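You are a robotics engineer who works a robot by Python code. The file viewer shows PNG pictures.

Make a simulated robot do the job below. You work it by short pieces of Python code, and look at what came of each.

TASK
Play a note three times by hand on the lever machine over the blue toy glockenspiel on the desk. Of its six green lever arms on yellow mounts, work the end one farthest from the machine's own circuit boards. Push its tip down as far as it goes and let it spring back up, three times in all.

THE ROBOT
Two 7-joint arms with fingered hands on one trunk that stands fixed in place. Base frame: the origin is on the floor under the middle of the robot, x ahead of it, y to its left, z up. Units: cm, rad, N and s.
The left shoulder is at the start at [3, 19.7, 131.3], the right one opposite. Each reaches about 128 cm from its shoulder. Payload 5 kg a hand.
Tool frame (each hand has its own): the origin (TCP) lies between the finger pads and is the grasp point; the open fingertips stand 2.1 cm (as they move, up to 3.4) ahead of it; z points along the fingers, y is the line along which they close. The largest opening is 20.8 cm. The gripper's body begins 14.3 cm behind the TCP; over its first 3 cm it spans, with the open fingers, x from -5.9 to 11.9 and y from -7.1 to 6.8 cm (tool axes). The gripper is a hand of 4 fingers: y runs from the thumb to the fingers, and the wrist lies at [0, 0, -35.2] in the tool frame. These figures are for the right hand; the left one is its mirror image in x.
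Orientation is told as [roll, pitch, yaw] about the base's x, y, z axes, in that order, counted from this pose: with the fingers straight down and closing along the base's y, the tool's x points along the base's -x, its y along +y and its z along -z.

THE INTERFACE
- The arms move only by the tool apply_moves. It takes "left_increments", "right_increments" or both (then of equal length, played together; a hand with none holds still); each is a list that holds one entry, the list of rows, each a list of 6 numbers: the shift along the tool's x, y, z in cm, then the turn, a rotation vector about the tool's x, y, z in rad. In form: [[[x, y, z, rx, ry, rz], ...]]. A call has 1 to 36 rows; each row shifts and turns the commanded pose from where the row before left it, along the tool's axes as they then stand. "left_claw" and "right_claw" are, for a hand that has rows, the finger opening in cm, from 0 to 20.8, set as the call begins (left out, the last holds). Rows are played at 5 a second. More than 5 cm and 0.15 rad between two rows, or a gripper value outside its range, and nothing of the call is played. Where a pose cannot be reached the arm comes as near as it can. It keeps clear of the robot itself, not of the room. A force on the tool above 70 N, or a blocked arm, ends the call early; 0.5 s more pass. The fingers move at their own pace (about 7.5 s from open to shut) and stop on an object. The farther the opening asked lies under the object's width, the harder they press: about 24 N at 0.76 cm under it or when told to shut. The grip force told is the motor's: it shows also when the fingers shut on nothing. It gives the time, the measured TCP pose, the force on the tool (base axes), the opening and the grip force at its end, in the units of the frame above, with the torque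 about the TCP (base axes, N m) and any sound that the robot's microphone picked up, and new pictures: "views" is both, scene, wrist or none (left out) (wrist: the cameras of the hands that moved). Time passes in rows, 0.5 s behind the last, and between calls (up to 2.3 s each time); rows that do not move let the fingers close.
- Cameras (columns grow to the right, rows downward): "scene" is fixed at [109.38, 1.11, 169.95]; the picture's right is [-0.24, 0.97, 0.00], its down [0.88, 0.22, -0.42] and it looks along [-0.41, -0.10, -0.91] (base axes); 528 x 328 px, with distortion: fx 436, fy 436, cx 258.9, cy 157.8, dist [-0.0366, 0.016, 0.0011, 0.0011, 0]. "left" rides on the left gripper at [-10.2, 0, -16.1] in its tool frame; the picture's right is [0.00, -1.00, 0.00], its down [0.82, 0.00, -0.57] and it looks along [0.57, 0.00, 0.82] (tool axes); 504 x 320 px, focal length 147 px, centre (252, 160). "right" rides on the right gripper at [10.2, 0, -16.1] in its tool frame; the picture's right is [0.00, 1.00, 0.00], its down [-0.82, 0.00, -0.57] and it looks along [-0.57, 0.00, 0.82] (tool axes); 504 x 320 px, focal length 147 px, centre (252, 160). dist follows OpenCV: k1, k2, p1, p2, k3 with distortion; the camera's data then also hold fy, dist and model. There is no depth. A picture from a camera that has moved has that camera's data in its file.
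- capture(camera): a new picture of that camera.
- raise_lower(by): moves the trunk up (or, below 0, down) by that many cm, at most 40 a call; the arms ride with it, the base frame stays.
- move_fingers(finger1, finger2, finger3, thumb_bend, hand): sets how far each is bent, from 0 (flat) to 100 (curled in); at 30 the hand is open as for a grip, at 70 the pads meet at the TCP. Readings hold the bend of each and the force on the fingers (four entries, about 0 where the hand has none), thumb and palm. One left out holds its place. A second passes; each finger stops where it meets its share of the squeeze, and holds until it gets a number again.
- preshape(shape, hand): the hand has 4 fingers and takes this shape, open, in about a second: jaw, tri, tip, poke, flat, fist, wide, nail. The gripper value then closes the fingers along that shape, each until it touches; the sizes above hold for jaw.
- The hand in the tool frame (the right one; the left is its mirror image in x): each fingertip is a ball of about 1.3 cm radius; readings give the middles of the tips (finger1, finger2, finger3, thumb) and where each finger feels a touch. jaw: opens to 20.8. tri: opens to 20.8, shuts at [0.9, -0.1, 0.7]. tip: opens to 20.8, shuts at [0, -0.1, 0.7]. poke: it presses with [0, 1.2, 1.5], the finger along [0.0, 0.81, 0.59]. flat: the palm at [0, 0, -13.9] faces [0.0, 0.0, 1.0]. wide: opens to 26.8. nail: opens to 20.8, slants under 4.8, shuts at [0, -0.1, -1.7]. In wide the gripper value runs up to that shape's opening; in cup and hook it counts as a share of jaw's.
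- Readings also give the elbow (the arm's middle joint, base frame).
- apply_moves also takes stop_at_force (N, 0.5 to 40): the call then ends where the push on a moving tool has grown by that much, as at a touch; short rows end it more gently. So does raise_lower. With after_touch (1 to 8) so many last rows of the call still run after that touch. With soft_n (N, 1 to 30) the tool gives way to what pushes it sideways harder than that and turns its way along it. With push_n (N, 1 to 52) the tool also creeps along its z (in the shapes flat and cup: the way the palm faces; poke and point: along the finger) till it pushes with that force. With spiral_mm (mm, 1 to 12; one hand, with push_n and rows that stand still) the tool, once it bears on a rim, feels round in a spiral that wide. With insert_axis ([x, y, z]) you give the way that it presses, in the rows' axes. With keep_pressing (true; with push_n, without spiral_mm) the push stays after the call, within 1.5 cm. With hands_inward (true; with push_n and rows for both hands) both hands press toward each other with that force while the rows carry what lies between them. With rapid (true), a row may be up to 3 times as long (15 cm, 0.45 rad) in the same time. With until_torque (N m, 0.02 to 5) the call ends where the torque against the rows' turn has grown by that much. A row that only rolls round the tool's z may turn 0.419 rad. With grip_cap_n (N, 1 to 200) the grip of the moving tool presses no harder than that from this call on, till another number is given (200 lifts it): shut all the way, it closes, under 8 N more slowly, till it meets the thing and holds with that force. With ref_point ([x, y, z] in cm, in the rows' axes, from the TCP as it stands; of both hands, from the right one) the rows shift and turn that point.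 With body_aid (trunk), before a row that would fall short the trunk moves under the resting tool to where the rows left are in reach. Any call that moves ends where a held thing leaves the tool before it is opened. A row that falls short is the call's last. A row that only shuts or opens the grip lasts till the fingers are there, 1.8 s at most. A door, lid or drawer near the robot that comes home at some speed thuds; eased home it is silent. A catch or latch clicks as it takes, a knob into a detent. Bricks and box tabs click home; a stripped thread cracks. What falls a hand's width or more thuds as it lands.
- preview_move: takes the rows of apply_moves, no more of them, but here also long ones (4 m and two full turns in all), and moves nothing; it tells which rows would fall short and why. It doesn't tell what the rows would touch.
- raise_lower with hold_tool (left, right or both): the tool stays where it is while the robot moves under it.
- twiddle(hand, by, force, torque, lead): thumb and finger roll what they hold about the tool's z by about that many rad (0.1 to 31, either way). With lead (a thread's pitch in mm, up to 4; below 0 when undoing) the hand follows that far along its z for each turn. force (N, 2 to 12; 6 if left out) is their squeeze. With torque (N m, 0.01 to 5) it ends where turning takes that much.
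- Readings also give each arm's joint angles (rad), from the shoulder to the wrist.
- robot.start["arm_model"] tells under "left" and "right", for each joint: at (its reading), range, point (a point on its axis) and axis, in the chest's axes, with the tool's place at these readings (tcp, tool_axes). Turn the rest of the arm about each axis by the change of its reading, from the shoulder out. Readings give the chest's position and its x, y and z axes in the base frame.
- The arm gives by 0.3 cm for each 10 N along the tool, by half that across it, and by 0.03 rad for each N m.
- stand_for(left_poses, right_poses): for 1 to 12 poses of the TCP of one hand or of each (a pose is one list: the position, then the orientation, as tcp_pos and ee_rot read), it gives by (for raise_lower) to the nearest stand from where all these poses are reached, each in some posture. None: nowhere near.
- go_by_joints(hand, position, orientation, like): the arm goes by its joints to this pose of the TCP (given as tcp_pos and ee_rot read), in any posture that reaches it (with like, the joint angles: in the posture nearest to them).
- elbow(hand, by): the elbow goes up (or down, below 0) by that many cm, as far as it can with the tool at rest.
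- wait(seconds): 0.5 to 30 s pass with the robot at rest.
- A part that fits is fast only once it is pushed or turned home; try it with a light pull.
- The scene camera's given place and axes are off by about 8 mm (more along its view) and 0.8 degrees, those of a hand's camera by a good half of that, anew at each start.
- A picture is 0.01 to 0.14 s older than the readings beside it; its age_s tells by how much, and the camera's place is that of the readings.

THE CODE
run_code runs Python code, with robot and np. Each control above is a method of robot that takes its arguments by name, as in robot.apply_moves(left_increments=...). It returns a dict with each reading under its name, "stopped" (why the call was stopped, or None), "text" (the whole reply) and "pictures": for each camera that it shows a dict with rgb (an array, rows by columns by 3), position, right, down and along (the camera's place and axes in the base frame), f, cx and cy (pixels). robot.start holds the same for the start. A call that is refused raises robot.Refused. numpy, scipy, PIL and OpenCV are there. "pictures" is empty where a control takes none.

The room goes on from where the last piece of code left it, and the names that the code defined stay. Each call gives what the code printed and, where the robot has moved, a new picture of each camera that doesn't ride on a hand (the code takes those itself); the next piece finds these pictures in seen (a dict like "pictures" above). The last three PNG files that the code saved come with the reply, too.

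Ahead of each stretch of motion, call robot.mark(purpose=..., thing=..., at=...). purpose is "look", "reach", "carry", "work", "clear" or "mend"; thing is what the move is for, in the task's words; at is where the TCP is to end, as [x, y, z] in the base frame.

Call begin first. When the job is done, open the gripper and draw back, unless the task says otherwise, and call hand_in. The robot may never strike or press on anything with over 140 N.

Request:
begin()

```text
The code runs in /workdir/runs/start0.
time: 0.0
left_tcp_pos: [68.4, 21.22, 100.15]
left_ee_rot: [-0.001, 0.001, -0.001]
left_wrist_force: [0.0, 0.1, 0.2]
left_torque: [-0.04, 0.03, -0.02]
left_finger_gap: 20.79
left_grip_force: 0.2
left_shape: jaw
left_bend: [30.0, 30.0, 30.0, 30.0]
left_finger forces: [0.1, 0.0, 0.0, 0.0, 0.0, 0.1]
left_fingertips: [[-3.69, 11.74, 0.81], [0.1, 11.7, 0.82], [3.67, 11.73, 0.78], [0.0, -11.97, 0.57]]
left_joint angles: [-0.145, 0.665, -0.192, 1.77, -0.347, 0.742, 1.824]
left_elbow: [35.52, 28.04, 165.53]
right_tcp_pos: [65.0, -43.03, 102.99]
right_ee_rot: [0.002, 0.002, 0.0]
right_wrist_force: [-0.1, 0.2, -0.3]
right_torque: [0.03, 0.02, -0.03]
right_finger_gap: 20.79
right_grip_force: 0.1
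right_shape: jaw
right_bend: [30.0, 30.0, 30.0, 30.0]
right_finger forces: [0.0, 0.0, 0.0, 0.1, 0.1, 0.0]
right_fingertips: [[3.69, 11.67, 0.94], [0.02, 11.58, 0.85], [-3.77, 11.56, 0.92], [-0.05, -11.92, 0.58]]
right_joint angles: [0.291, 0.518, -0.019, 1.735, -0.445, 0.826, -1.585]
right_elbow: [29.2, -40.64, 165.48]
trunk travel left (down, up): [-16.5, 32.5]
chest position: [0.52, 0.06, 131.09]
chest axes: [[1.0, -0.0002, -0.0041], [0.0002, 1.0, 0.0007], [0.0041, -0.0007, 1.0]]
at 0 s; pictures: scene
```

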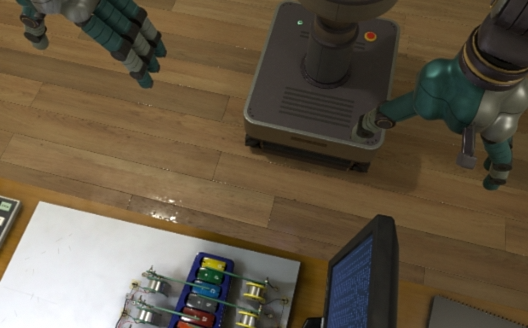

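```python
from PIL import Image
import numpy as np
print(robot.start.keys())
P={}
for c in ['scene','left','right']:
    r=robot.capture(camera=c)
    p=r['pictures'][c]; P[c]=p
    print(c,{k:v for k,v in p.items() if k!='rgb'})
    im=Image.fromarray(p['rgb']); im.resize((im.width*3,im.height*3),Image.LANCZOS).save(f'{c}.png')
print(robot.start['arm_model'])
```

```text
dict_keys(['stopped', 'text', 'time', 'left_tcp_pos', 'left_ee_rot', 'left_wrist_force', 'left_torque', 'left_finger_gap', 'left_grip_force', 'left_shape', 'left_bend', 'left_finger forces', 'left_fingertips', 'left_joint angles', 'left_elbow', 'right_tcp_pos', 'right_ee_rot', 'right_wrist_force', 'right_torque', 'right_finger_gap', 'right_grip_force', 'right_shape', 'right_bend', 'right_finger forces', 'right_fingertips', 'right_joint angles', 'right_elbow', 'trunk travel left (down, up)', 'chest position', 'chest axes', 'pictures', 'arm_model'])
scene {'position': array([109.38,   1.11, 169.95]), 'right': array([-0.2397,  0.9708,  0.    ]), 'down': array([ 0.8796,  0.2171, -0.4234]), 'along': array([-0.411 , -0.1015, -0.906 ]), 'f': 436.0, 'cx': 258.9, 'cy': 157.8, 'fy': 436.0, 'dist': array([-0.0366,  0.016 ,  0.0011,  0.0011,  0.    ]), 'model': 'radial', 'age_s': 0.101}
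left {'position': array([ 78.57,  21.15, 116.12]), 'right': array([ 0.0051, -1.    , -0.0016]), 'down': array([-0.8202, -0.005 ,  0.5721]), 'along': array([-0.5721, -0.0016, -0.8202]), 'f': 147.3, 'cx': 252.0, 'cy': 160.0, 'age_s': 0.105}
right {'position': array([ 54.9 , -42.97, 119.12]), 'right': array([0.0058, 1.    , 0.0023]), 'down': array([ 0.8207, -0.0061,  0.5713]), 'along': array([ 0.5713, -0.0014, -0.8207]), 'f': 147.3, 'cx': 252.0, 'cy': 160.0, 'age_s': 0.101}
{'left': {'at': [-0.14399, 0.66514, -0.19146, 1.76907, -0.34767, 0.74107, 1.82352], 'range': [[-2.25147, 2.25147], [-1.46608, 2.05949], [-2.56563, 2.56563], [0.03491, 2.56563], [-2.86234, 2.86234], [-2.00713, 2.00713], [-3.00197, 3.00197]], 'point': [[2.53, 13.67, -16.55], [2.46, 19.78, 0.17], [11.18, 22.47, 11.25], [34.95, 28.15, 34.54], [47.5, 26.43, 26.94], [67.29, 21.34, 4.94], [67.34, 21.33, -2.06]], 'axis': [[-0.0039, 0.3436, 0.9391], [0.1449, 0.9294, -0.3394], [-0.6076, -0.1871, -0.7719], [-0.0064, 0.973, -0.2309], [-0.6589, 0.1696, 0.7329], [0.2503, 0.9682, 0.001], [-0.0072, 0.0008, 1.0]], 'slides': [False, False, False, False, False, False, False], 'tcp': [67.54, 21.31, -30.28], 'tool_axes': [[-1.0, 0.0002, -0.0072], [0.0002, 1.0, -0.0008], [0.0072, -0.0008, -1.0]]}, 'right': {'at': [0.29147, 0.51871, -0.01833, 1.73538, -0.44506, 0.82589, -1.58406], 'range': [[-2.25147, 2.25147], [-1.46608, 2.05949], [-2.56563, 2.56563], [0.03491, 2.56563], [-2.86234, 2.86234], [-2.00713, 2.00713], [-3.00197, 3.00197]], 'point': [[2.53, -13.5, -16.53], [2.46, -19.59, 0.2], [9.23, -25.78, 11.24], [28.6, -40.57, 34.61], [41.65, -42.59, 27.99], [63.88, -42.88, 7.8], [63.93, -42.88, 0.8]], 'axis': [[0.0039, 0.3422, -0.9396], [0.286, 0.9, 0.329], [0.4717, -0.4311, 0.7692], [0.3012, 0.8987, 0.3189], [0.7402, -0.0095,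 -0.6723], [0.0131, 0.9999, 0.0002], [0.0075, 0.0001, -1.0]], 'slides': [False, False, False, False, False, False, False], 'tcp': [64.14, -42.87, -27.42], 'tool_axes': [[-1.0, -0.0001, -0.0075], [-0.0001, 1.0, 0.0001], [0.0075, 0.0001, -1.0]]}}
at 0 s; pictures: scene.png, left.png, right.png
```

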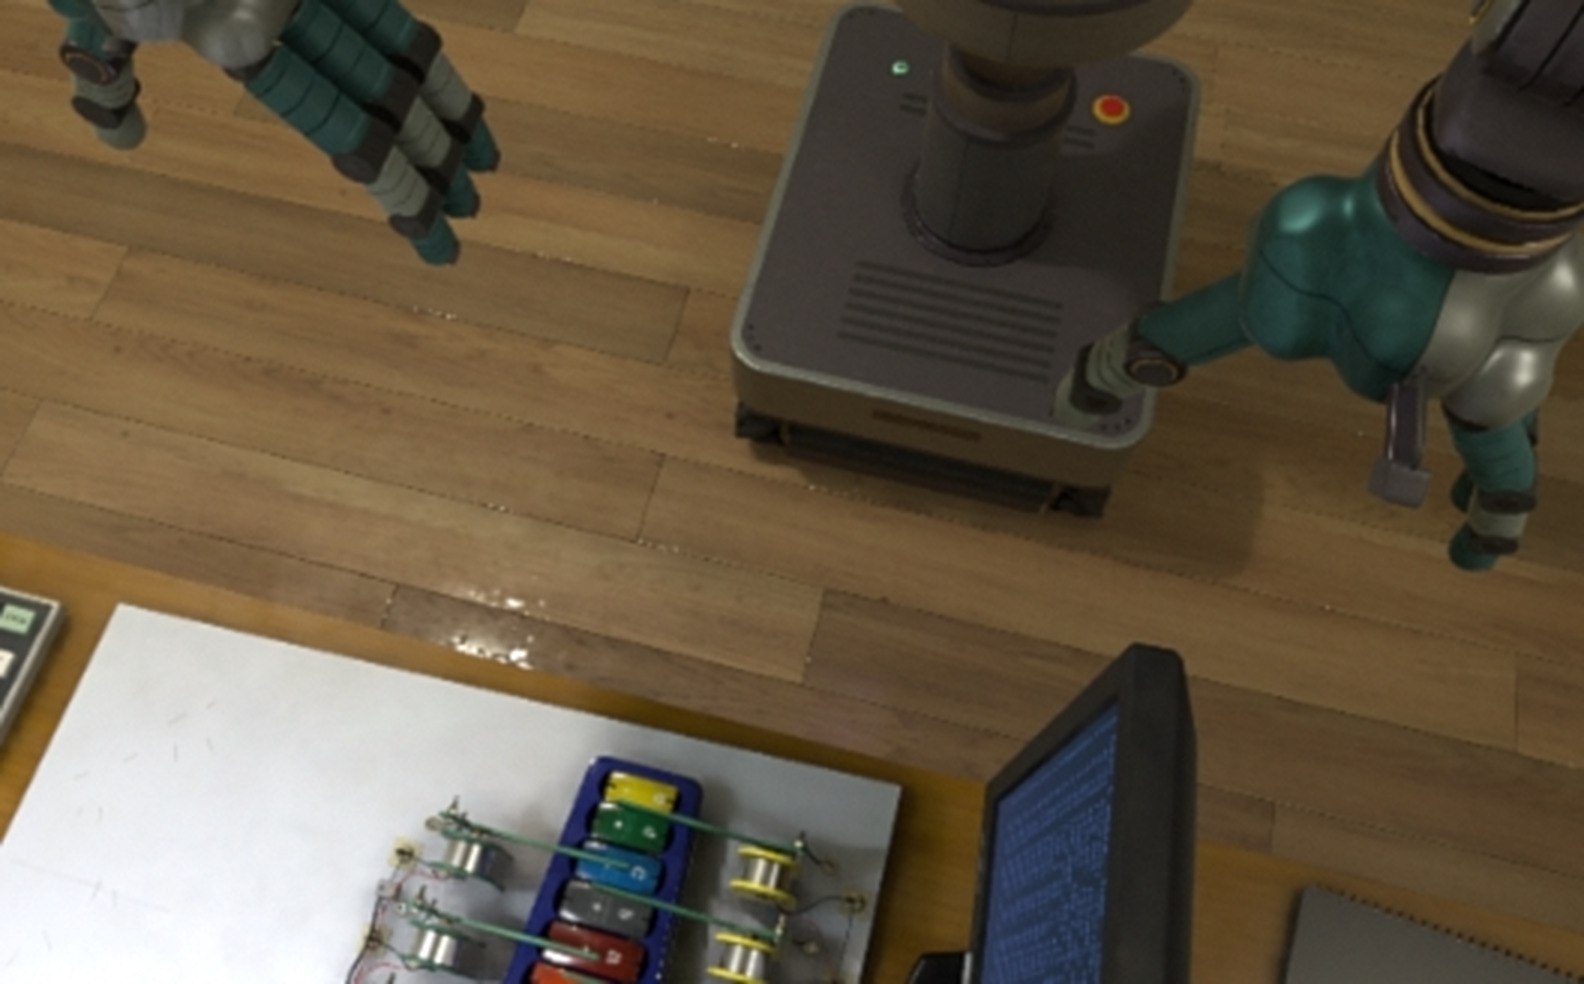

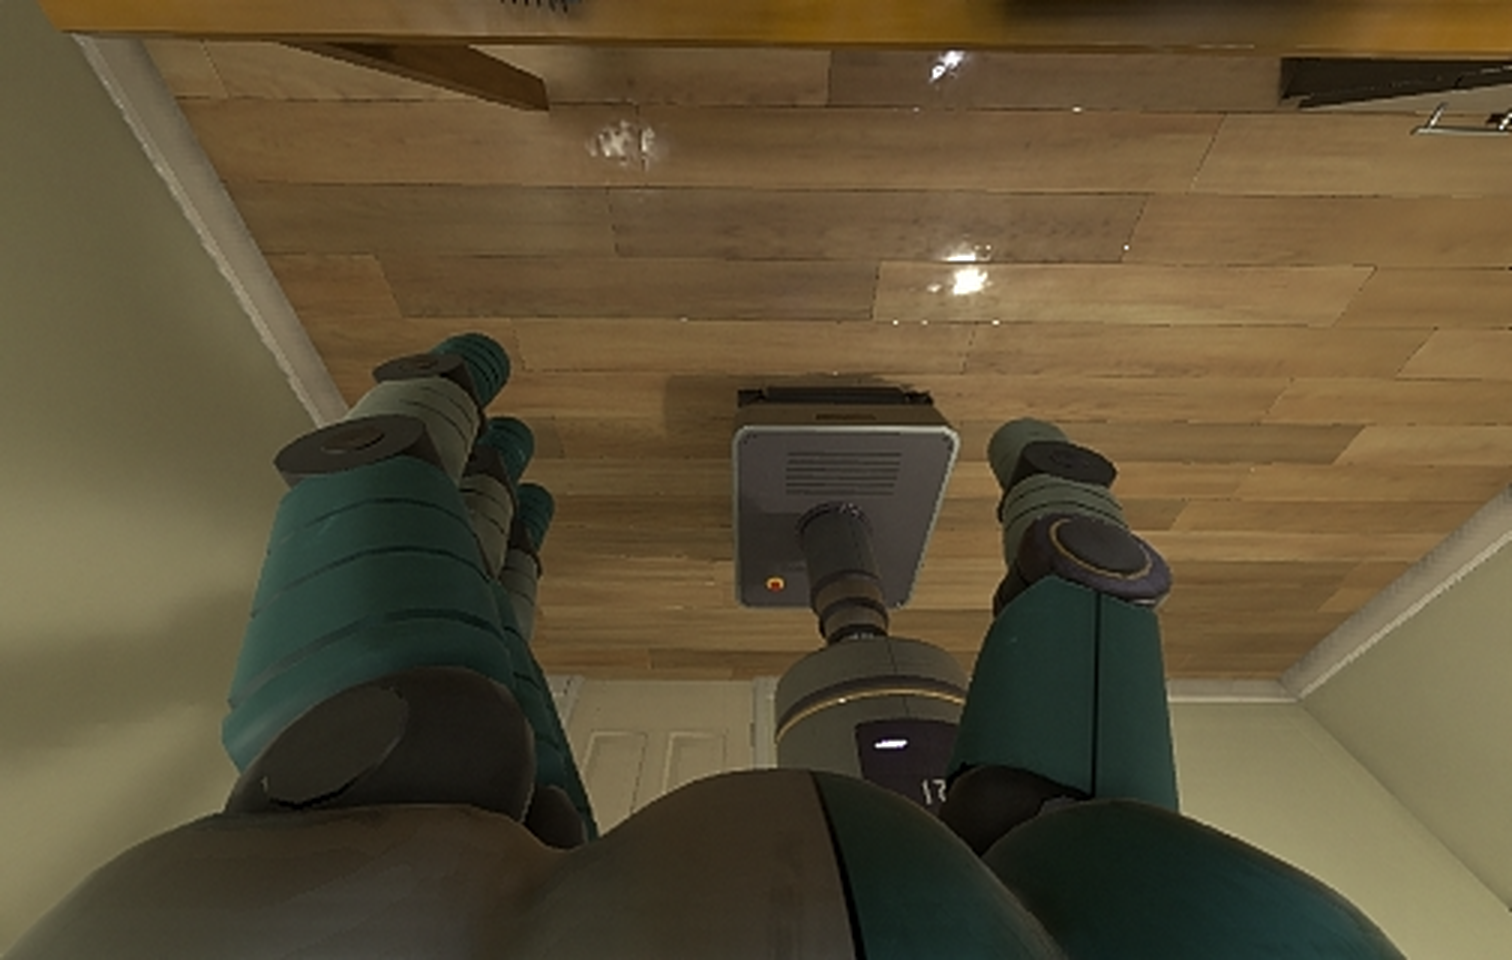

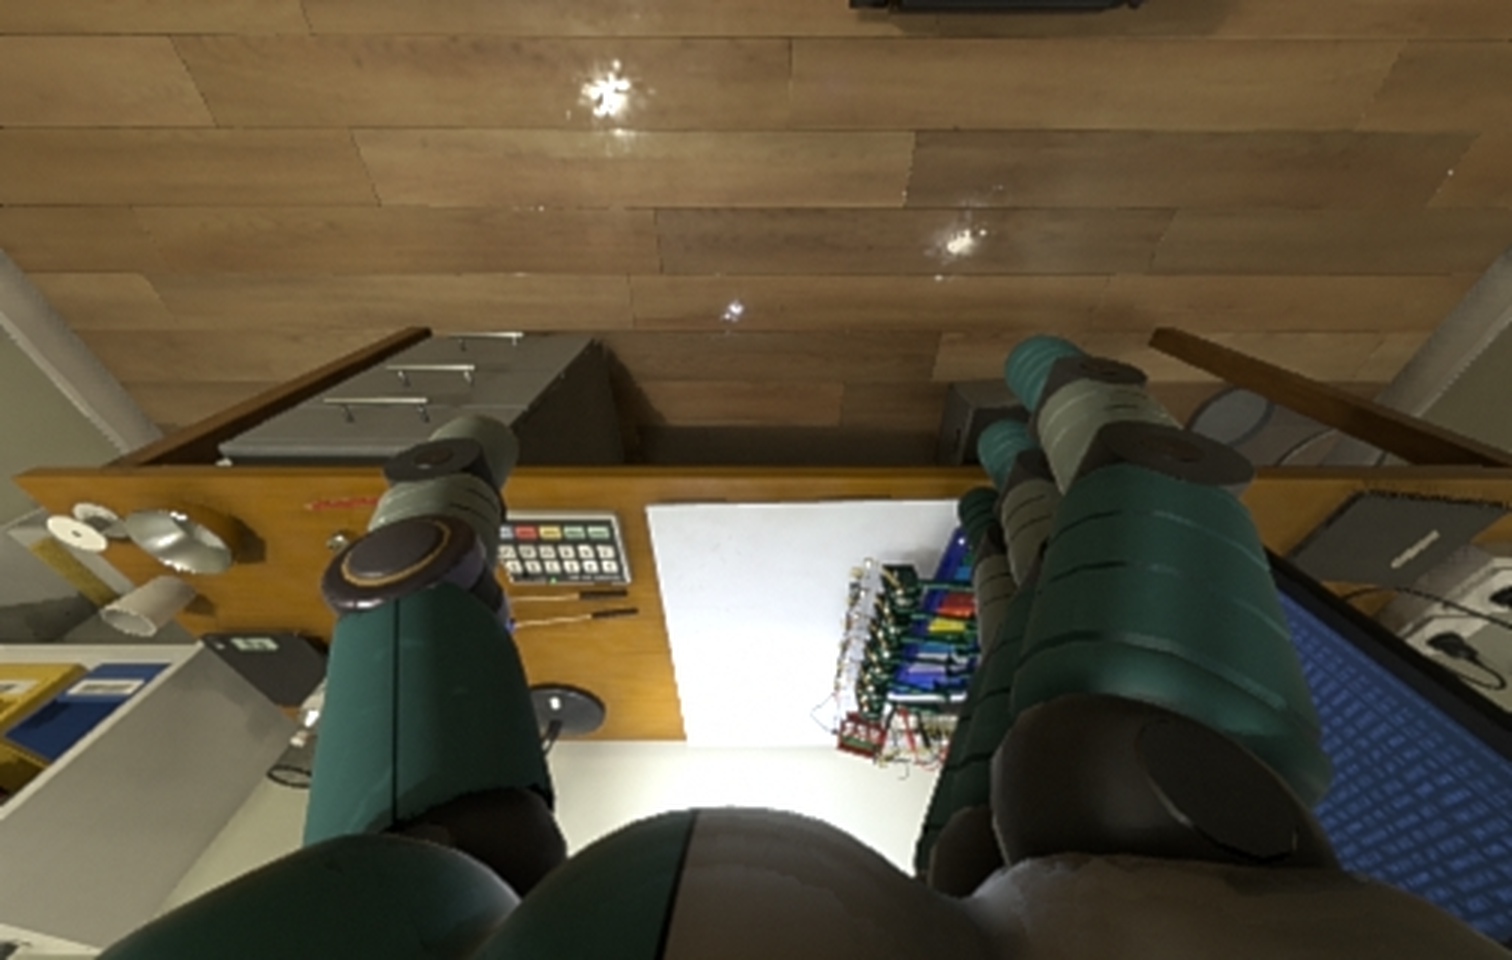

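```python
import cv2
def crop(p,box,s,name):
    im=Image.fromarray(p['rgb'] if isinstance(p,dict) else p).crop(box); im.resize((im.width*s,im.height*s),Image.BICUBIC).save(name)
def avg(c,n=8):
    L=[robot.capture(camera=c)['pictures'][c] for _ in range(n)]
    p=dict(L[0]); p['rgb']=np.mean([q['rgb'].astype(float) for q in L],0).round().astype(np.uint8)
    for k in ['position','right','down','along']: p[k]=np.mean([q[k] for q in L],0)
    return p
S0=avg('scene'); R0=avg('right')
crop(S0,(110,238,310,328),8,'s.png')
crop(R0,(265,160,345,270),10,'r.png')
def ray(p,u,v):
    if 'dist' in p:
        K=np.array([[p['f'],0,p['cx']],[0,p['fy'],p['cy']],[0,0,1]])
        x,y=cv2.undistortPoints(np.array([[[u,v]]],float),K,np.array(p['dist']))[0,0]
    else: x,y=(u-p['cx'])/p['f'],(v-p['cy'])/p['f']
    d=x*p['right']+y*p['down']+p['along']; return np.array(p['position']),d/np.linalg.norm(d)
def atz(p,u,v,z):
    o,d=ray(p,u,v); return o+d*(z-o[2])/d[2]
def tri(rays):
    A=np.zeros((3,3));b=np.zeros(3)
    for o,d in rays:
        M=np.eye(3)-np.outer(d,d);A+=M;b+=M@o
    x=np.linalg.solve(A,b); return x,[np.linalg.norm(np.cross(x-o,d)) for o,d in rays]
def proj(p,X):
    q=np.array(X)-p['position']; c=np.array([q@p['right'],q@p['down'],q@p['along']])
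    if 'dist' in p:
        K=np.array([[p['f'],0,p['cx']],[0,p['fy'],p['cy']],[0,0,1]])
        return cv2.projectPoints(c[None],np.zeros(3),np.zeros(3),K,np.array(p['dist']))[0][0,0]
    return np.array([p['cx']+p['f']*c[0]/c[2],p['cy']+p['f']*c[1]/c[2]])
print(tri([ray(S0,119/3,604/3),ray(R0,646/3,506/3)]))
print(tri([ray(S0,62/3,603/3),ray(R0,617/3,513/3)]))
```

```text
(array([ 89.32493965, -56.65705133,  74.97320743]), [np.float64(0.36351842804702356), np.float64(0.3635184280470106)])
(array([ 90.35011356, -60.64115075,  75.23811275]), [np.float64(0.15114788303174814), np.float64(0.1511478830317743)])
at 0 s; pictures: s.png, r.png
```

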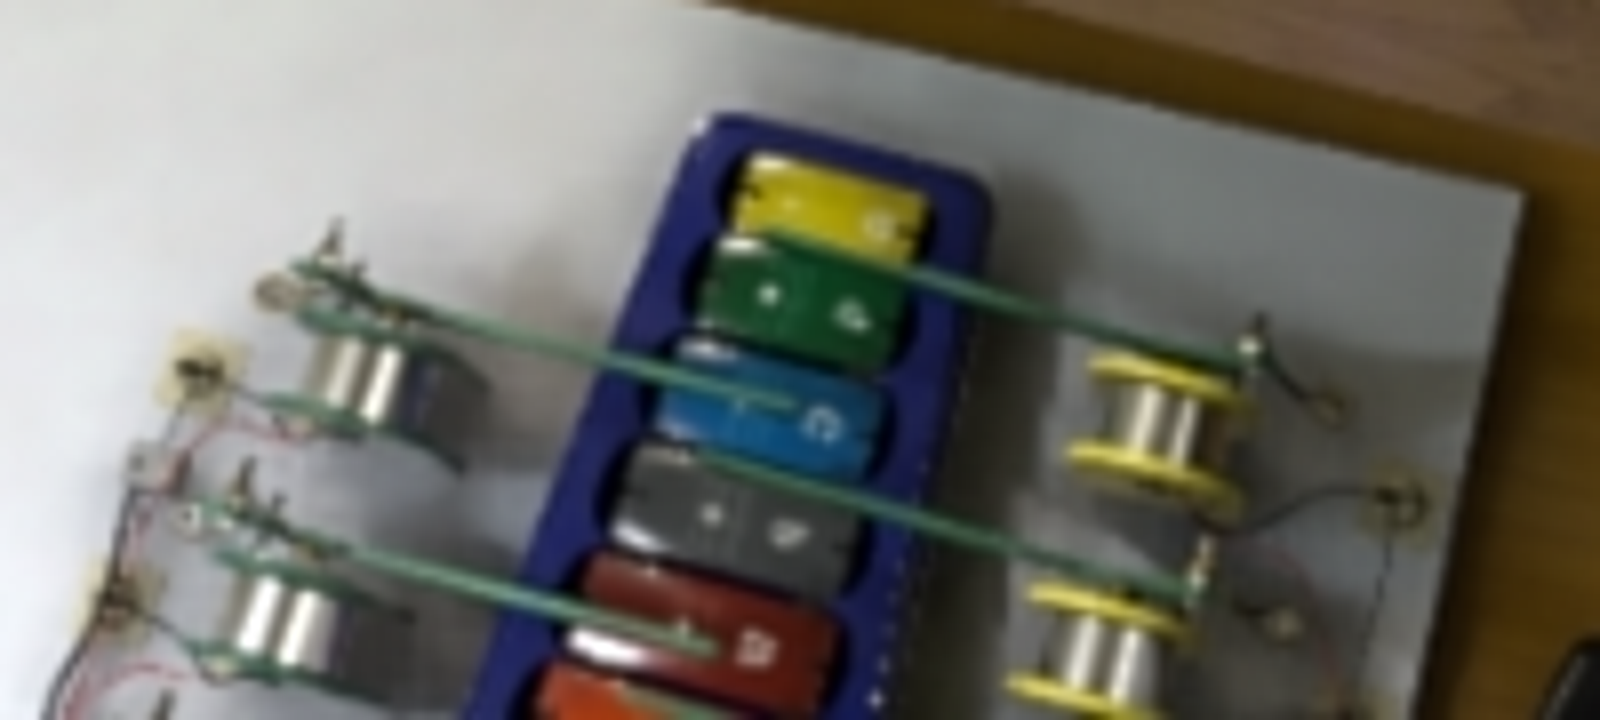

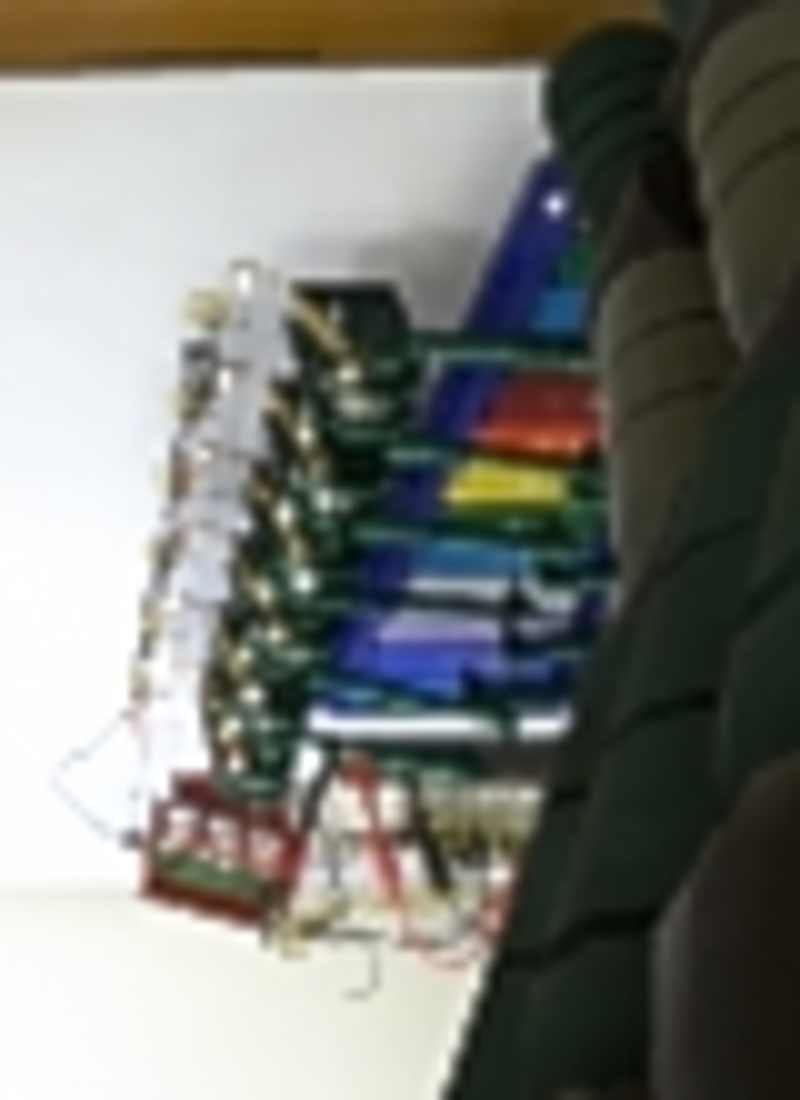

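```python
def sc(x,y): return 110+x/8-0.5,238+y/8-0.5
def rc(x,y): return 265+x/10-0.5,160+y/10-0.5
for z in [76,79,82,85,88]:
    print(z,'tip',atz(S0,*sc(770,238),z).round(1),'piv',atz(S0,*sc(1245,362),z).round(1),'ybar',atz(S0,*sc(830,210),z).round(1),'n tip',atz(S0,*sc(795,405),z).round(1),'n piv',atz(S0,*sc(300,268),z).round(1), '2nd', atz(S0,*sc(700,460),z).round(1))
print('pad',tri([ray(S0,*sc(200,368)),ray(R0,*rc(205,305))]))
print('blue corner',tri([ray(S0,*sc(700,125)),ray(R0,*rc(548,160))]))
# neighbour lever height: intersect ray from right cam with scene plane of the lever
o,d1=ray(S0,*sc(400,305)); _,d2=ray(S0,*sc(795,405)); n=np.cross(d1,d2)
for uv in [(430,345),(500,348),(580,352)]:
    o2,d=ray(R0,*rc(*uv)); t=((o-o2)@n)/(d@n); print(o2+t*d)
print('board corner',atz(S0,901/3,786/3,75))
for z in [100,105,110,115,120]:
    print('mon',z,atz(S0,1135/3,645/3,z).round(1),atz(S0,1180/3,655/3,z).round(1),atz(S0,1140/3,980/3,z).round(1))
for z in [78,82,86]:
    print('monlow',z,atz(S0,988/3,785/3,z).round(1))
crop(S0,(280,200,420,328),7,'s.png')
```

```text
76 tip [ 94.5 -14.3  76. ] piv [94.6 -1.2 76. ] ybar [ 93.4 -12.9  76. ] n tip [ 98.5 -12.4  76. ] n piv [ 98.3 -26.2  76. ] 2nd [100.4 -14.4  76. ]
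79 tip [ 95.  -13.8  79. ] piv [95.1 -1.1 79. ] ybar [ 93.9 -12.5  79. ] n tip [ 98.8 -11.9  79. ] n piv [ 98.7 -25.3  79. ] 2nd [100.7 -13.9  79. ]
82 tip [ 95.4 -13.3  82. ] piv [95.5 -1.1 82. ] ybar [ 94.4 -12.   82. ] n tip [ 99.2 -11.5  82. ] n piv [ 99.  -24.4  82. ] 2nd [101.  -13.4  82. ]
85 tip [ 95.9 -12.8  85. ] piv [96. -1. 85.] ybar [ 94.9 -11.6  85. ] n tip [ 99.5 -11.1  85. ] n piv [ 99.4 -23.6  85. ] 2nd [101.3 -12.9  85. ]
88 tip [ 96.4 -12.3  88. ] piv [96.5 -0.9 88. ] ybar [ 95.4 -11.1  88. ] n tip [ 99.9 -10.7  88. ] n piv [ 99.7 -22.7  88. ] 2nd [101.6 -12.4  88. ]
pad (array([101.45478703, -28.66143918,  74.57265469]), [np.float64(0.3777073417129079), np.float64(0.37770734171290404)])
blue corner (array([ 92.17674428, -17.08285722,  76.11516803]), [np.float64(0.17273876657851617), np.float64(0.17273876657851717)])
[ 98.95141759 -21.37654731  79.39654514]
[ 98.9528007  -18.69450799  79.56973454]
[ 98.95750887 -15.65531561  79.79285214]
board corner [88.33131743  5.14317376 75.        ]
mon 100 [ 83.1  15.2 100. ] [ 83.1  17.7 100. ] [100.5  17.7 100. ]
mon 105 [ 85.   14.2 105. ] [ 85.   16.5 105. ] [101.2  16.5 105. ]
mon 110 [ 86.9  13.2 110. ] [ 86.8  15.3 110. ] [101.8  15.3 110. ]
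mon 115 [ 88.7  12.2 115. ] [ 88.7  14.1 115. ] [102.4  14.1 115. ]
mon 120 [ 90.6  11.2 120. ] [ 90.6  13.  120. ] [103.1  13.  120. ]
monlow 78 [87.5 10.9 78. ]
monlow 82 [88.4 10.5 82. ]
monlow 86 [89.4 10.1 86. ]
at 0 s; pictures: s.png
```

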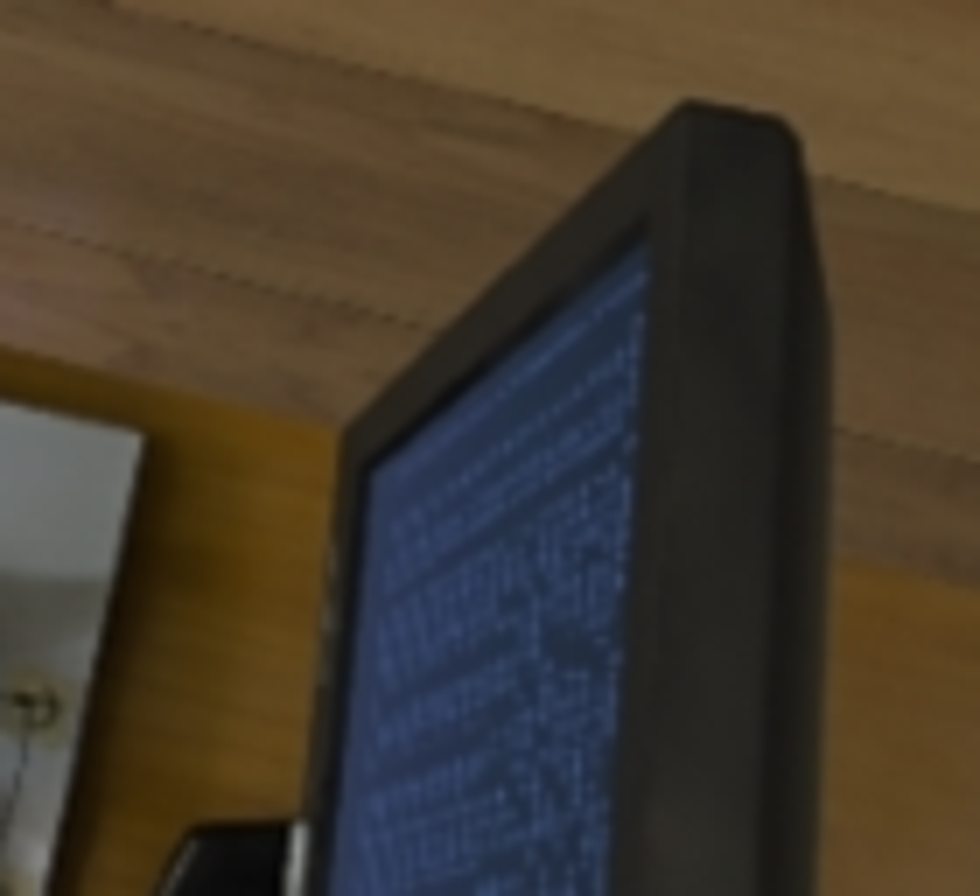

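```python
robot.mark(purpose="reach",thing="tip of the end green lever arm on a yellow mount, farthest from the circuit boards",at=[94,-13,86])
r=robot.preshape(shape='poke',hand='right'); print(r['text'])
R1=avg('right'); S1=avg('scene')
crop(R1,(0,0,504,320),3,'r.png'); crop(S1,(0,0,200,130),6,'s.png')
```

```text
time: 1.6
left_tcp_pos: [68.38, 21.22, 100.13]
left_ee_rot: [0.0, 0.001, -0.001]
left_wrist_force: [0.5, -0.3, 0.0]
left_torque: [0.02, 0.02, -0.01]
left_finger_gap: 20.79
left_grip_force: 0.2
left_shape: jaw
left_bend: [30.0, 30.0, 30.0, 30.0]
left_finger forces: [0.0, 0.0, 0.0, 0.0, 0.0, 0.0]
left_fingertips: [[-3.69, 11.74, 0.81], [0.1, 11.7, 0.82], [3.67, 11.73, 0.78], [0.0, -11.97, 0.57]]
left_joint angles: [-0.145, 0.667, -0.192, 1.768, -0.347, 0.742, 1.824]
left_elbow: [35.68, 28.16, 165.63]
right_tcp_pos: [64.99, -43.04, 103.01]
right_ee_rot: [0.003, 0.003, 0.0]
right_wrist_force: [0.2, -0.1, 0.7]
right_torque: [0.01, 0.0, -0.02]
right_finger_gap: 0.0
right_grip_force: 0.1
right_shape: poke
right_bend: [81.0, 79.0, 81.0, 92.0]
right_finger forces: [0.1, 0.0, 0.0, 0.1, 0.1, 0.1]
right_fingertips: [[3.75, 1.58, -5.03], [-0.06, 1.88, -4.96], [-3.71, 1.58, -5.19], [0.02, 0.59, 0.19]]
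right_joint angles: [0.293, 0.518, -0.017, 1.735, -0.443, 0.827, -1.587]
right_elbow: [29.2, -40.64, 165.48]
trunk travel left (down, up): [-16.5, 32.5]
chest position: [0.52, 0.05, 131.1]
chest axes: [[1.0, 0.0, -0.0041], [0.0, 1.0, 0.0008], [0.0041, -0.0008, 1.0]]
at 2 s; pictures: scene, r.png, s.png
```

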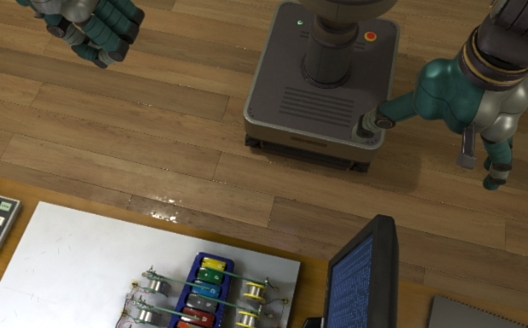

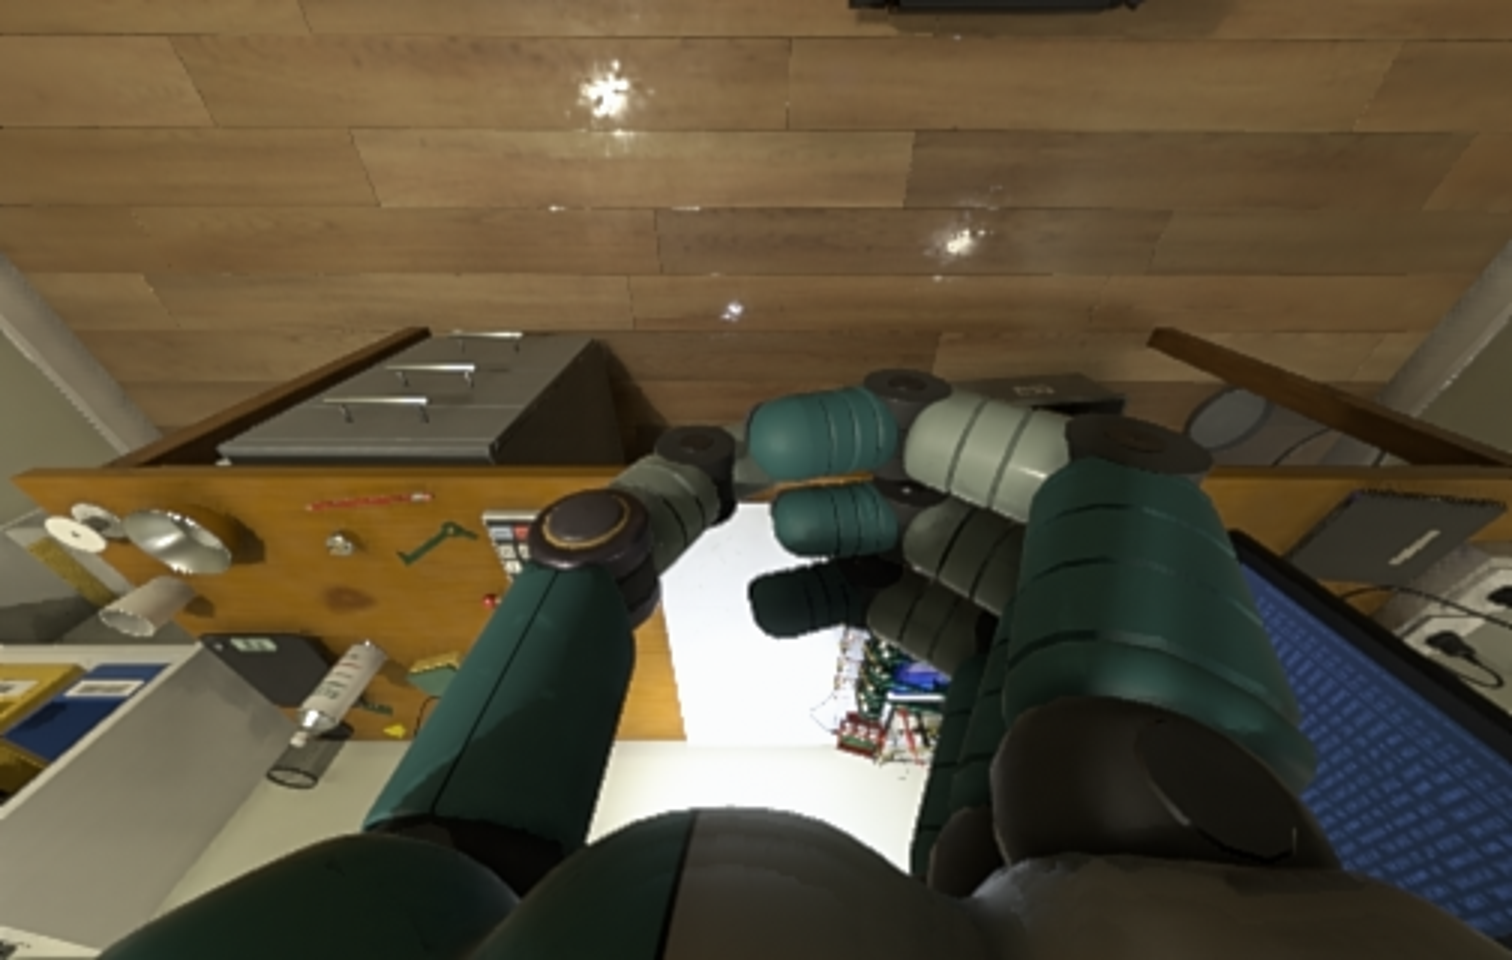

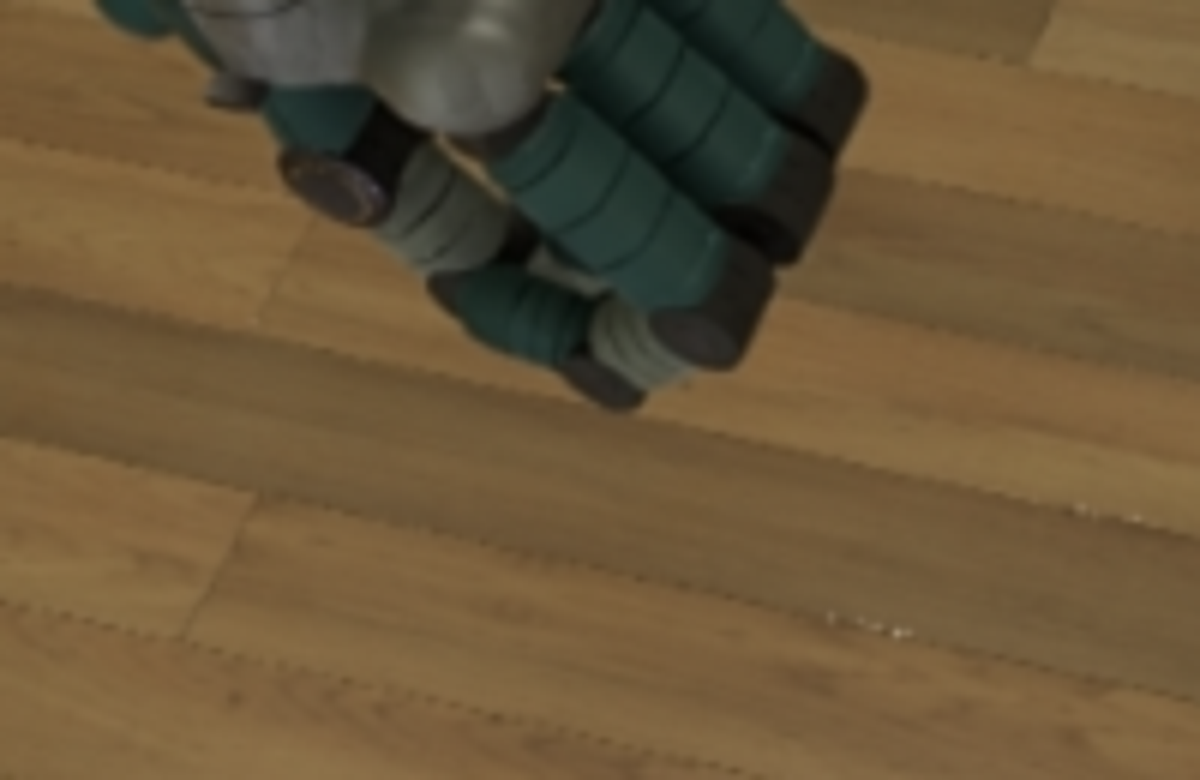

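```python
from scipy.spatial.transform import Rotation as Ro, Slerp
RZ=np.diag([-1.,1,-1])
def Rof(e): return Ro.from_euler('xyz',e).as_matrix()@RZ
def eof(R): return Ro.from_matrix(R@RZ).as_euler('xyz')
def pose(r): return np.array(r['right_tcp_pos'],float),Rof(r['right_ee_rot'])
def rows_from(p,R,poses):
    out=[]
    for q,Q in poses:
        out.append(list(R.T@(q-p))+list(Ro.from_matrix(R.T@Q).as_rotvec())); p,R=q,Q
    return [[float(x) for x in r] for r in out]
def prof(n,ramp=3):
    w=np.array([min(1,(i+1)/(ramp+1),(n-i)/(ramp+1)) for i in range(n)]); return np.cumsum(w)/w.sum()
def line(p,R,q,Q,n,ramp=3):
    sl=Slerp([0,1],Ro.from_matrix([R,Q]))
    return [(p+(q-p)*s,sl(min(s,1)).as_matrix()) for s in prof(n,ramp)]
a=np.radians(14)
RT=np.array([[0,1,0],[np.cos(a),0,np.sin(a)],[np.sin(a),0,-np.cos(a)]]).T
print(np.linalg.det(RT),eof(RT))
pc,Rc=pose(r)
r_start=r
hov=np.array([94.5,-13,88.])
p1=pc+(hov-pc)*0.72; R1t=Slerp([0,1],Ro.from_matrix([Rc,RT]))(0.8).as_matrix()
L1=line(pc,Rc,p1,R1t,13); L2=line(p1,R1t,hov,RT,6,2); L3=line(hov,RT,hov-[0,0,11],RT,4,1)
rows=rows_from(pc,Rc,L1+L2+L3)
print(np.round(rows,2))
print(robot.preview_move(right_increments=[rows])['text'])
```

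```text
1.0 [ 0.2443461   0.         -1.57079633]
[[-0.53  0.54  0.27 -0.   -0.    0.03]
 [-1.03  1.11  0.55 -0.01 -0.01  0.06]
 [-1.43  1.75  0.85 -0.01 -0.01  0.09]
 [-1.66  2.49  1.18 -0.02 -0.02  0.12]
 [-1.32  2.66  1.24 -0.02 -0.02  0.12]
 [-0.96  2.78  1.3  -0.02 -0.02  0.12]
 [-0.59  2.86  1.36 -0.02 -0.02  0.12]
 [-0.21  2.89  1.41 -0.02 -0.02  0.12]
 [ 0.17  2.87  1.45 -0.02 -0.02  0.12]
 [ 0.55  2.8   1.49 -0.02 -0.02  0.12]
 [ 0.69  2.01  1.14 -0.01 -0.01  0.09]
 [ 0.59  1.28  0.77 -0.01 -0.01  0.06]
 [ 0.34  0.62  0.39 -0.   -0.    0.03]
 [ 0.47  0.79  0.5  -0.   -0.    0.03]
 [ 0.97  1.55  1.01 -0.01 -0.01  0.05]
 [ 1.59  2.23  1.52 -0.01 -0.01  0.08]
 [ 1.77  2.08  1.52 -0.01 -0.01  0.08]
 [ 1.3   1.28  1.01 -0.01 -0.01  0.05]
 [ 0.68  0.6   0.51 -0.   -0.    0.03]
 [-0.   -0.44  1.78  0.   -0.   -0.  ]
 [ 0.   -0.89  3.56  0.    0.    0.  ]
 [ 0.   -0.89  3.56  0.    0.    0.  ]
 [ 0.   -0.44  1.78  0.    0.    0.  ]]
every row is in reach
right fingertips at the last pose, as now bent (base frame): [[94.8, -9.3, 82.5], [95.1, -13.0, 82.5], [94.8, -16.7, 82.5], [94.9, -13.0, 77.1]]
at 2 s; pictures: scene
```

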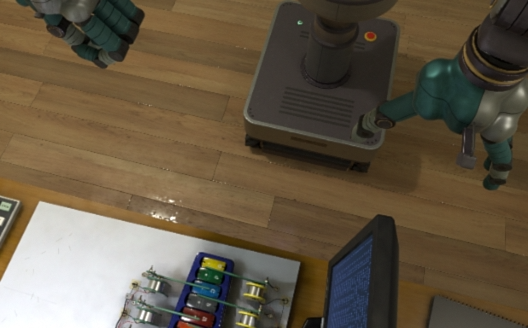

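```python
TH="tip of the end green lever arm on a yellow mount, farthest from the circuit boards"
robot.mark(purpose="reach",thing=TH,at=[float(x) for x in hov])
r=robot.apply_moves(right_increments=[rows_from(pc,Rc,L1)])
pc,Rc=p1,R1t
def show(r):
    print('stopped',r['stopped'])
    print('\n'.join(l for l in r['text'].split('\n') if not l.startswith(('left_','chest','trunk'))))
show(r); rA=r
RA=avg('right'); SA=avg('scene')
crop(RA,(0,0,504,320),3,'r.png'); crop(RA,(250,20,450,160),8,'r2.png'); crop(SA,(60,128,310,328),5,'s.png')
```

```text
stopped None
time: 4.8
right_tcp_pos: [86.17, -21.3, 92.09]
right_ee_rot: [0.206, -0.037, -1.256]
right_wrist_force: [0.2, -0.2, -0.3]
right_torque: [0.0, -0.01, 0.03]
right_finger_gap: 0.0
right_grip_force: 0.1
right_shape: poke
right_bend: [81.0, 81.0, 81.0, 34.0]
right_finger forces: [0.0, 0.0, 0.0, 0.0, 0.0, 0.1]
right_fingertips: [[3.66, 1.76, -5.38], [0.03, 1.77, -5.29], [-3.69, 1.77, -5.3], [0.0, -0.02, 0.46]]
right_joint angles: [-0.127, 0.956, -0.29, 1.412, -0.136, 0.572, -0.265]
right_elbow: [44.45, -24.21, 155.32]
right joints allow a turn about the tool's z of: [4.014, -3.316]
at 5 s; pictures: scene, r.png, r2.png, s.png
```

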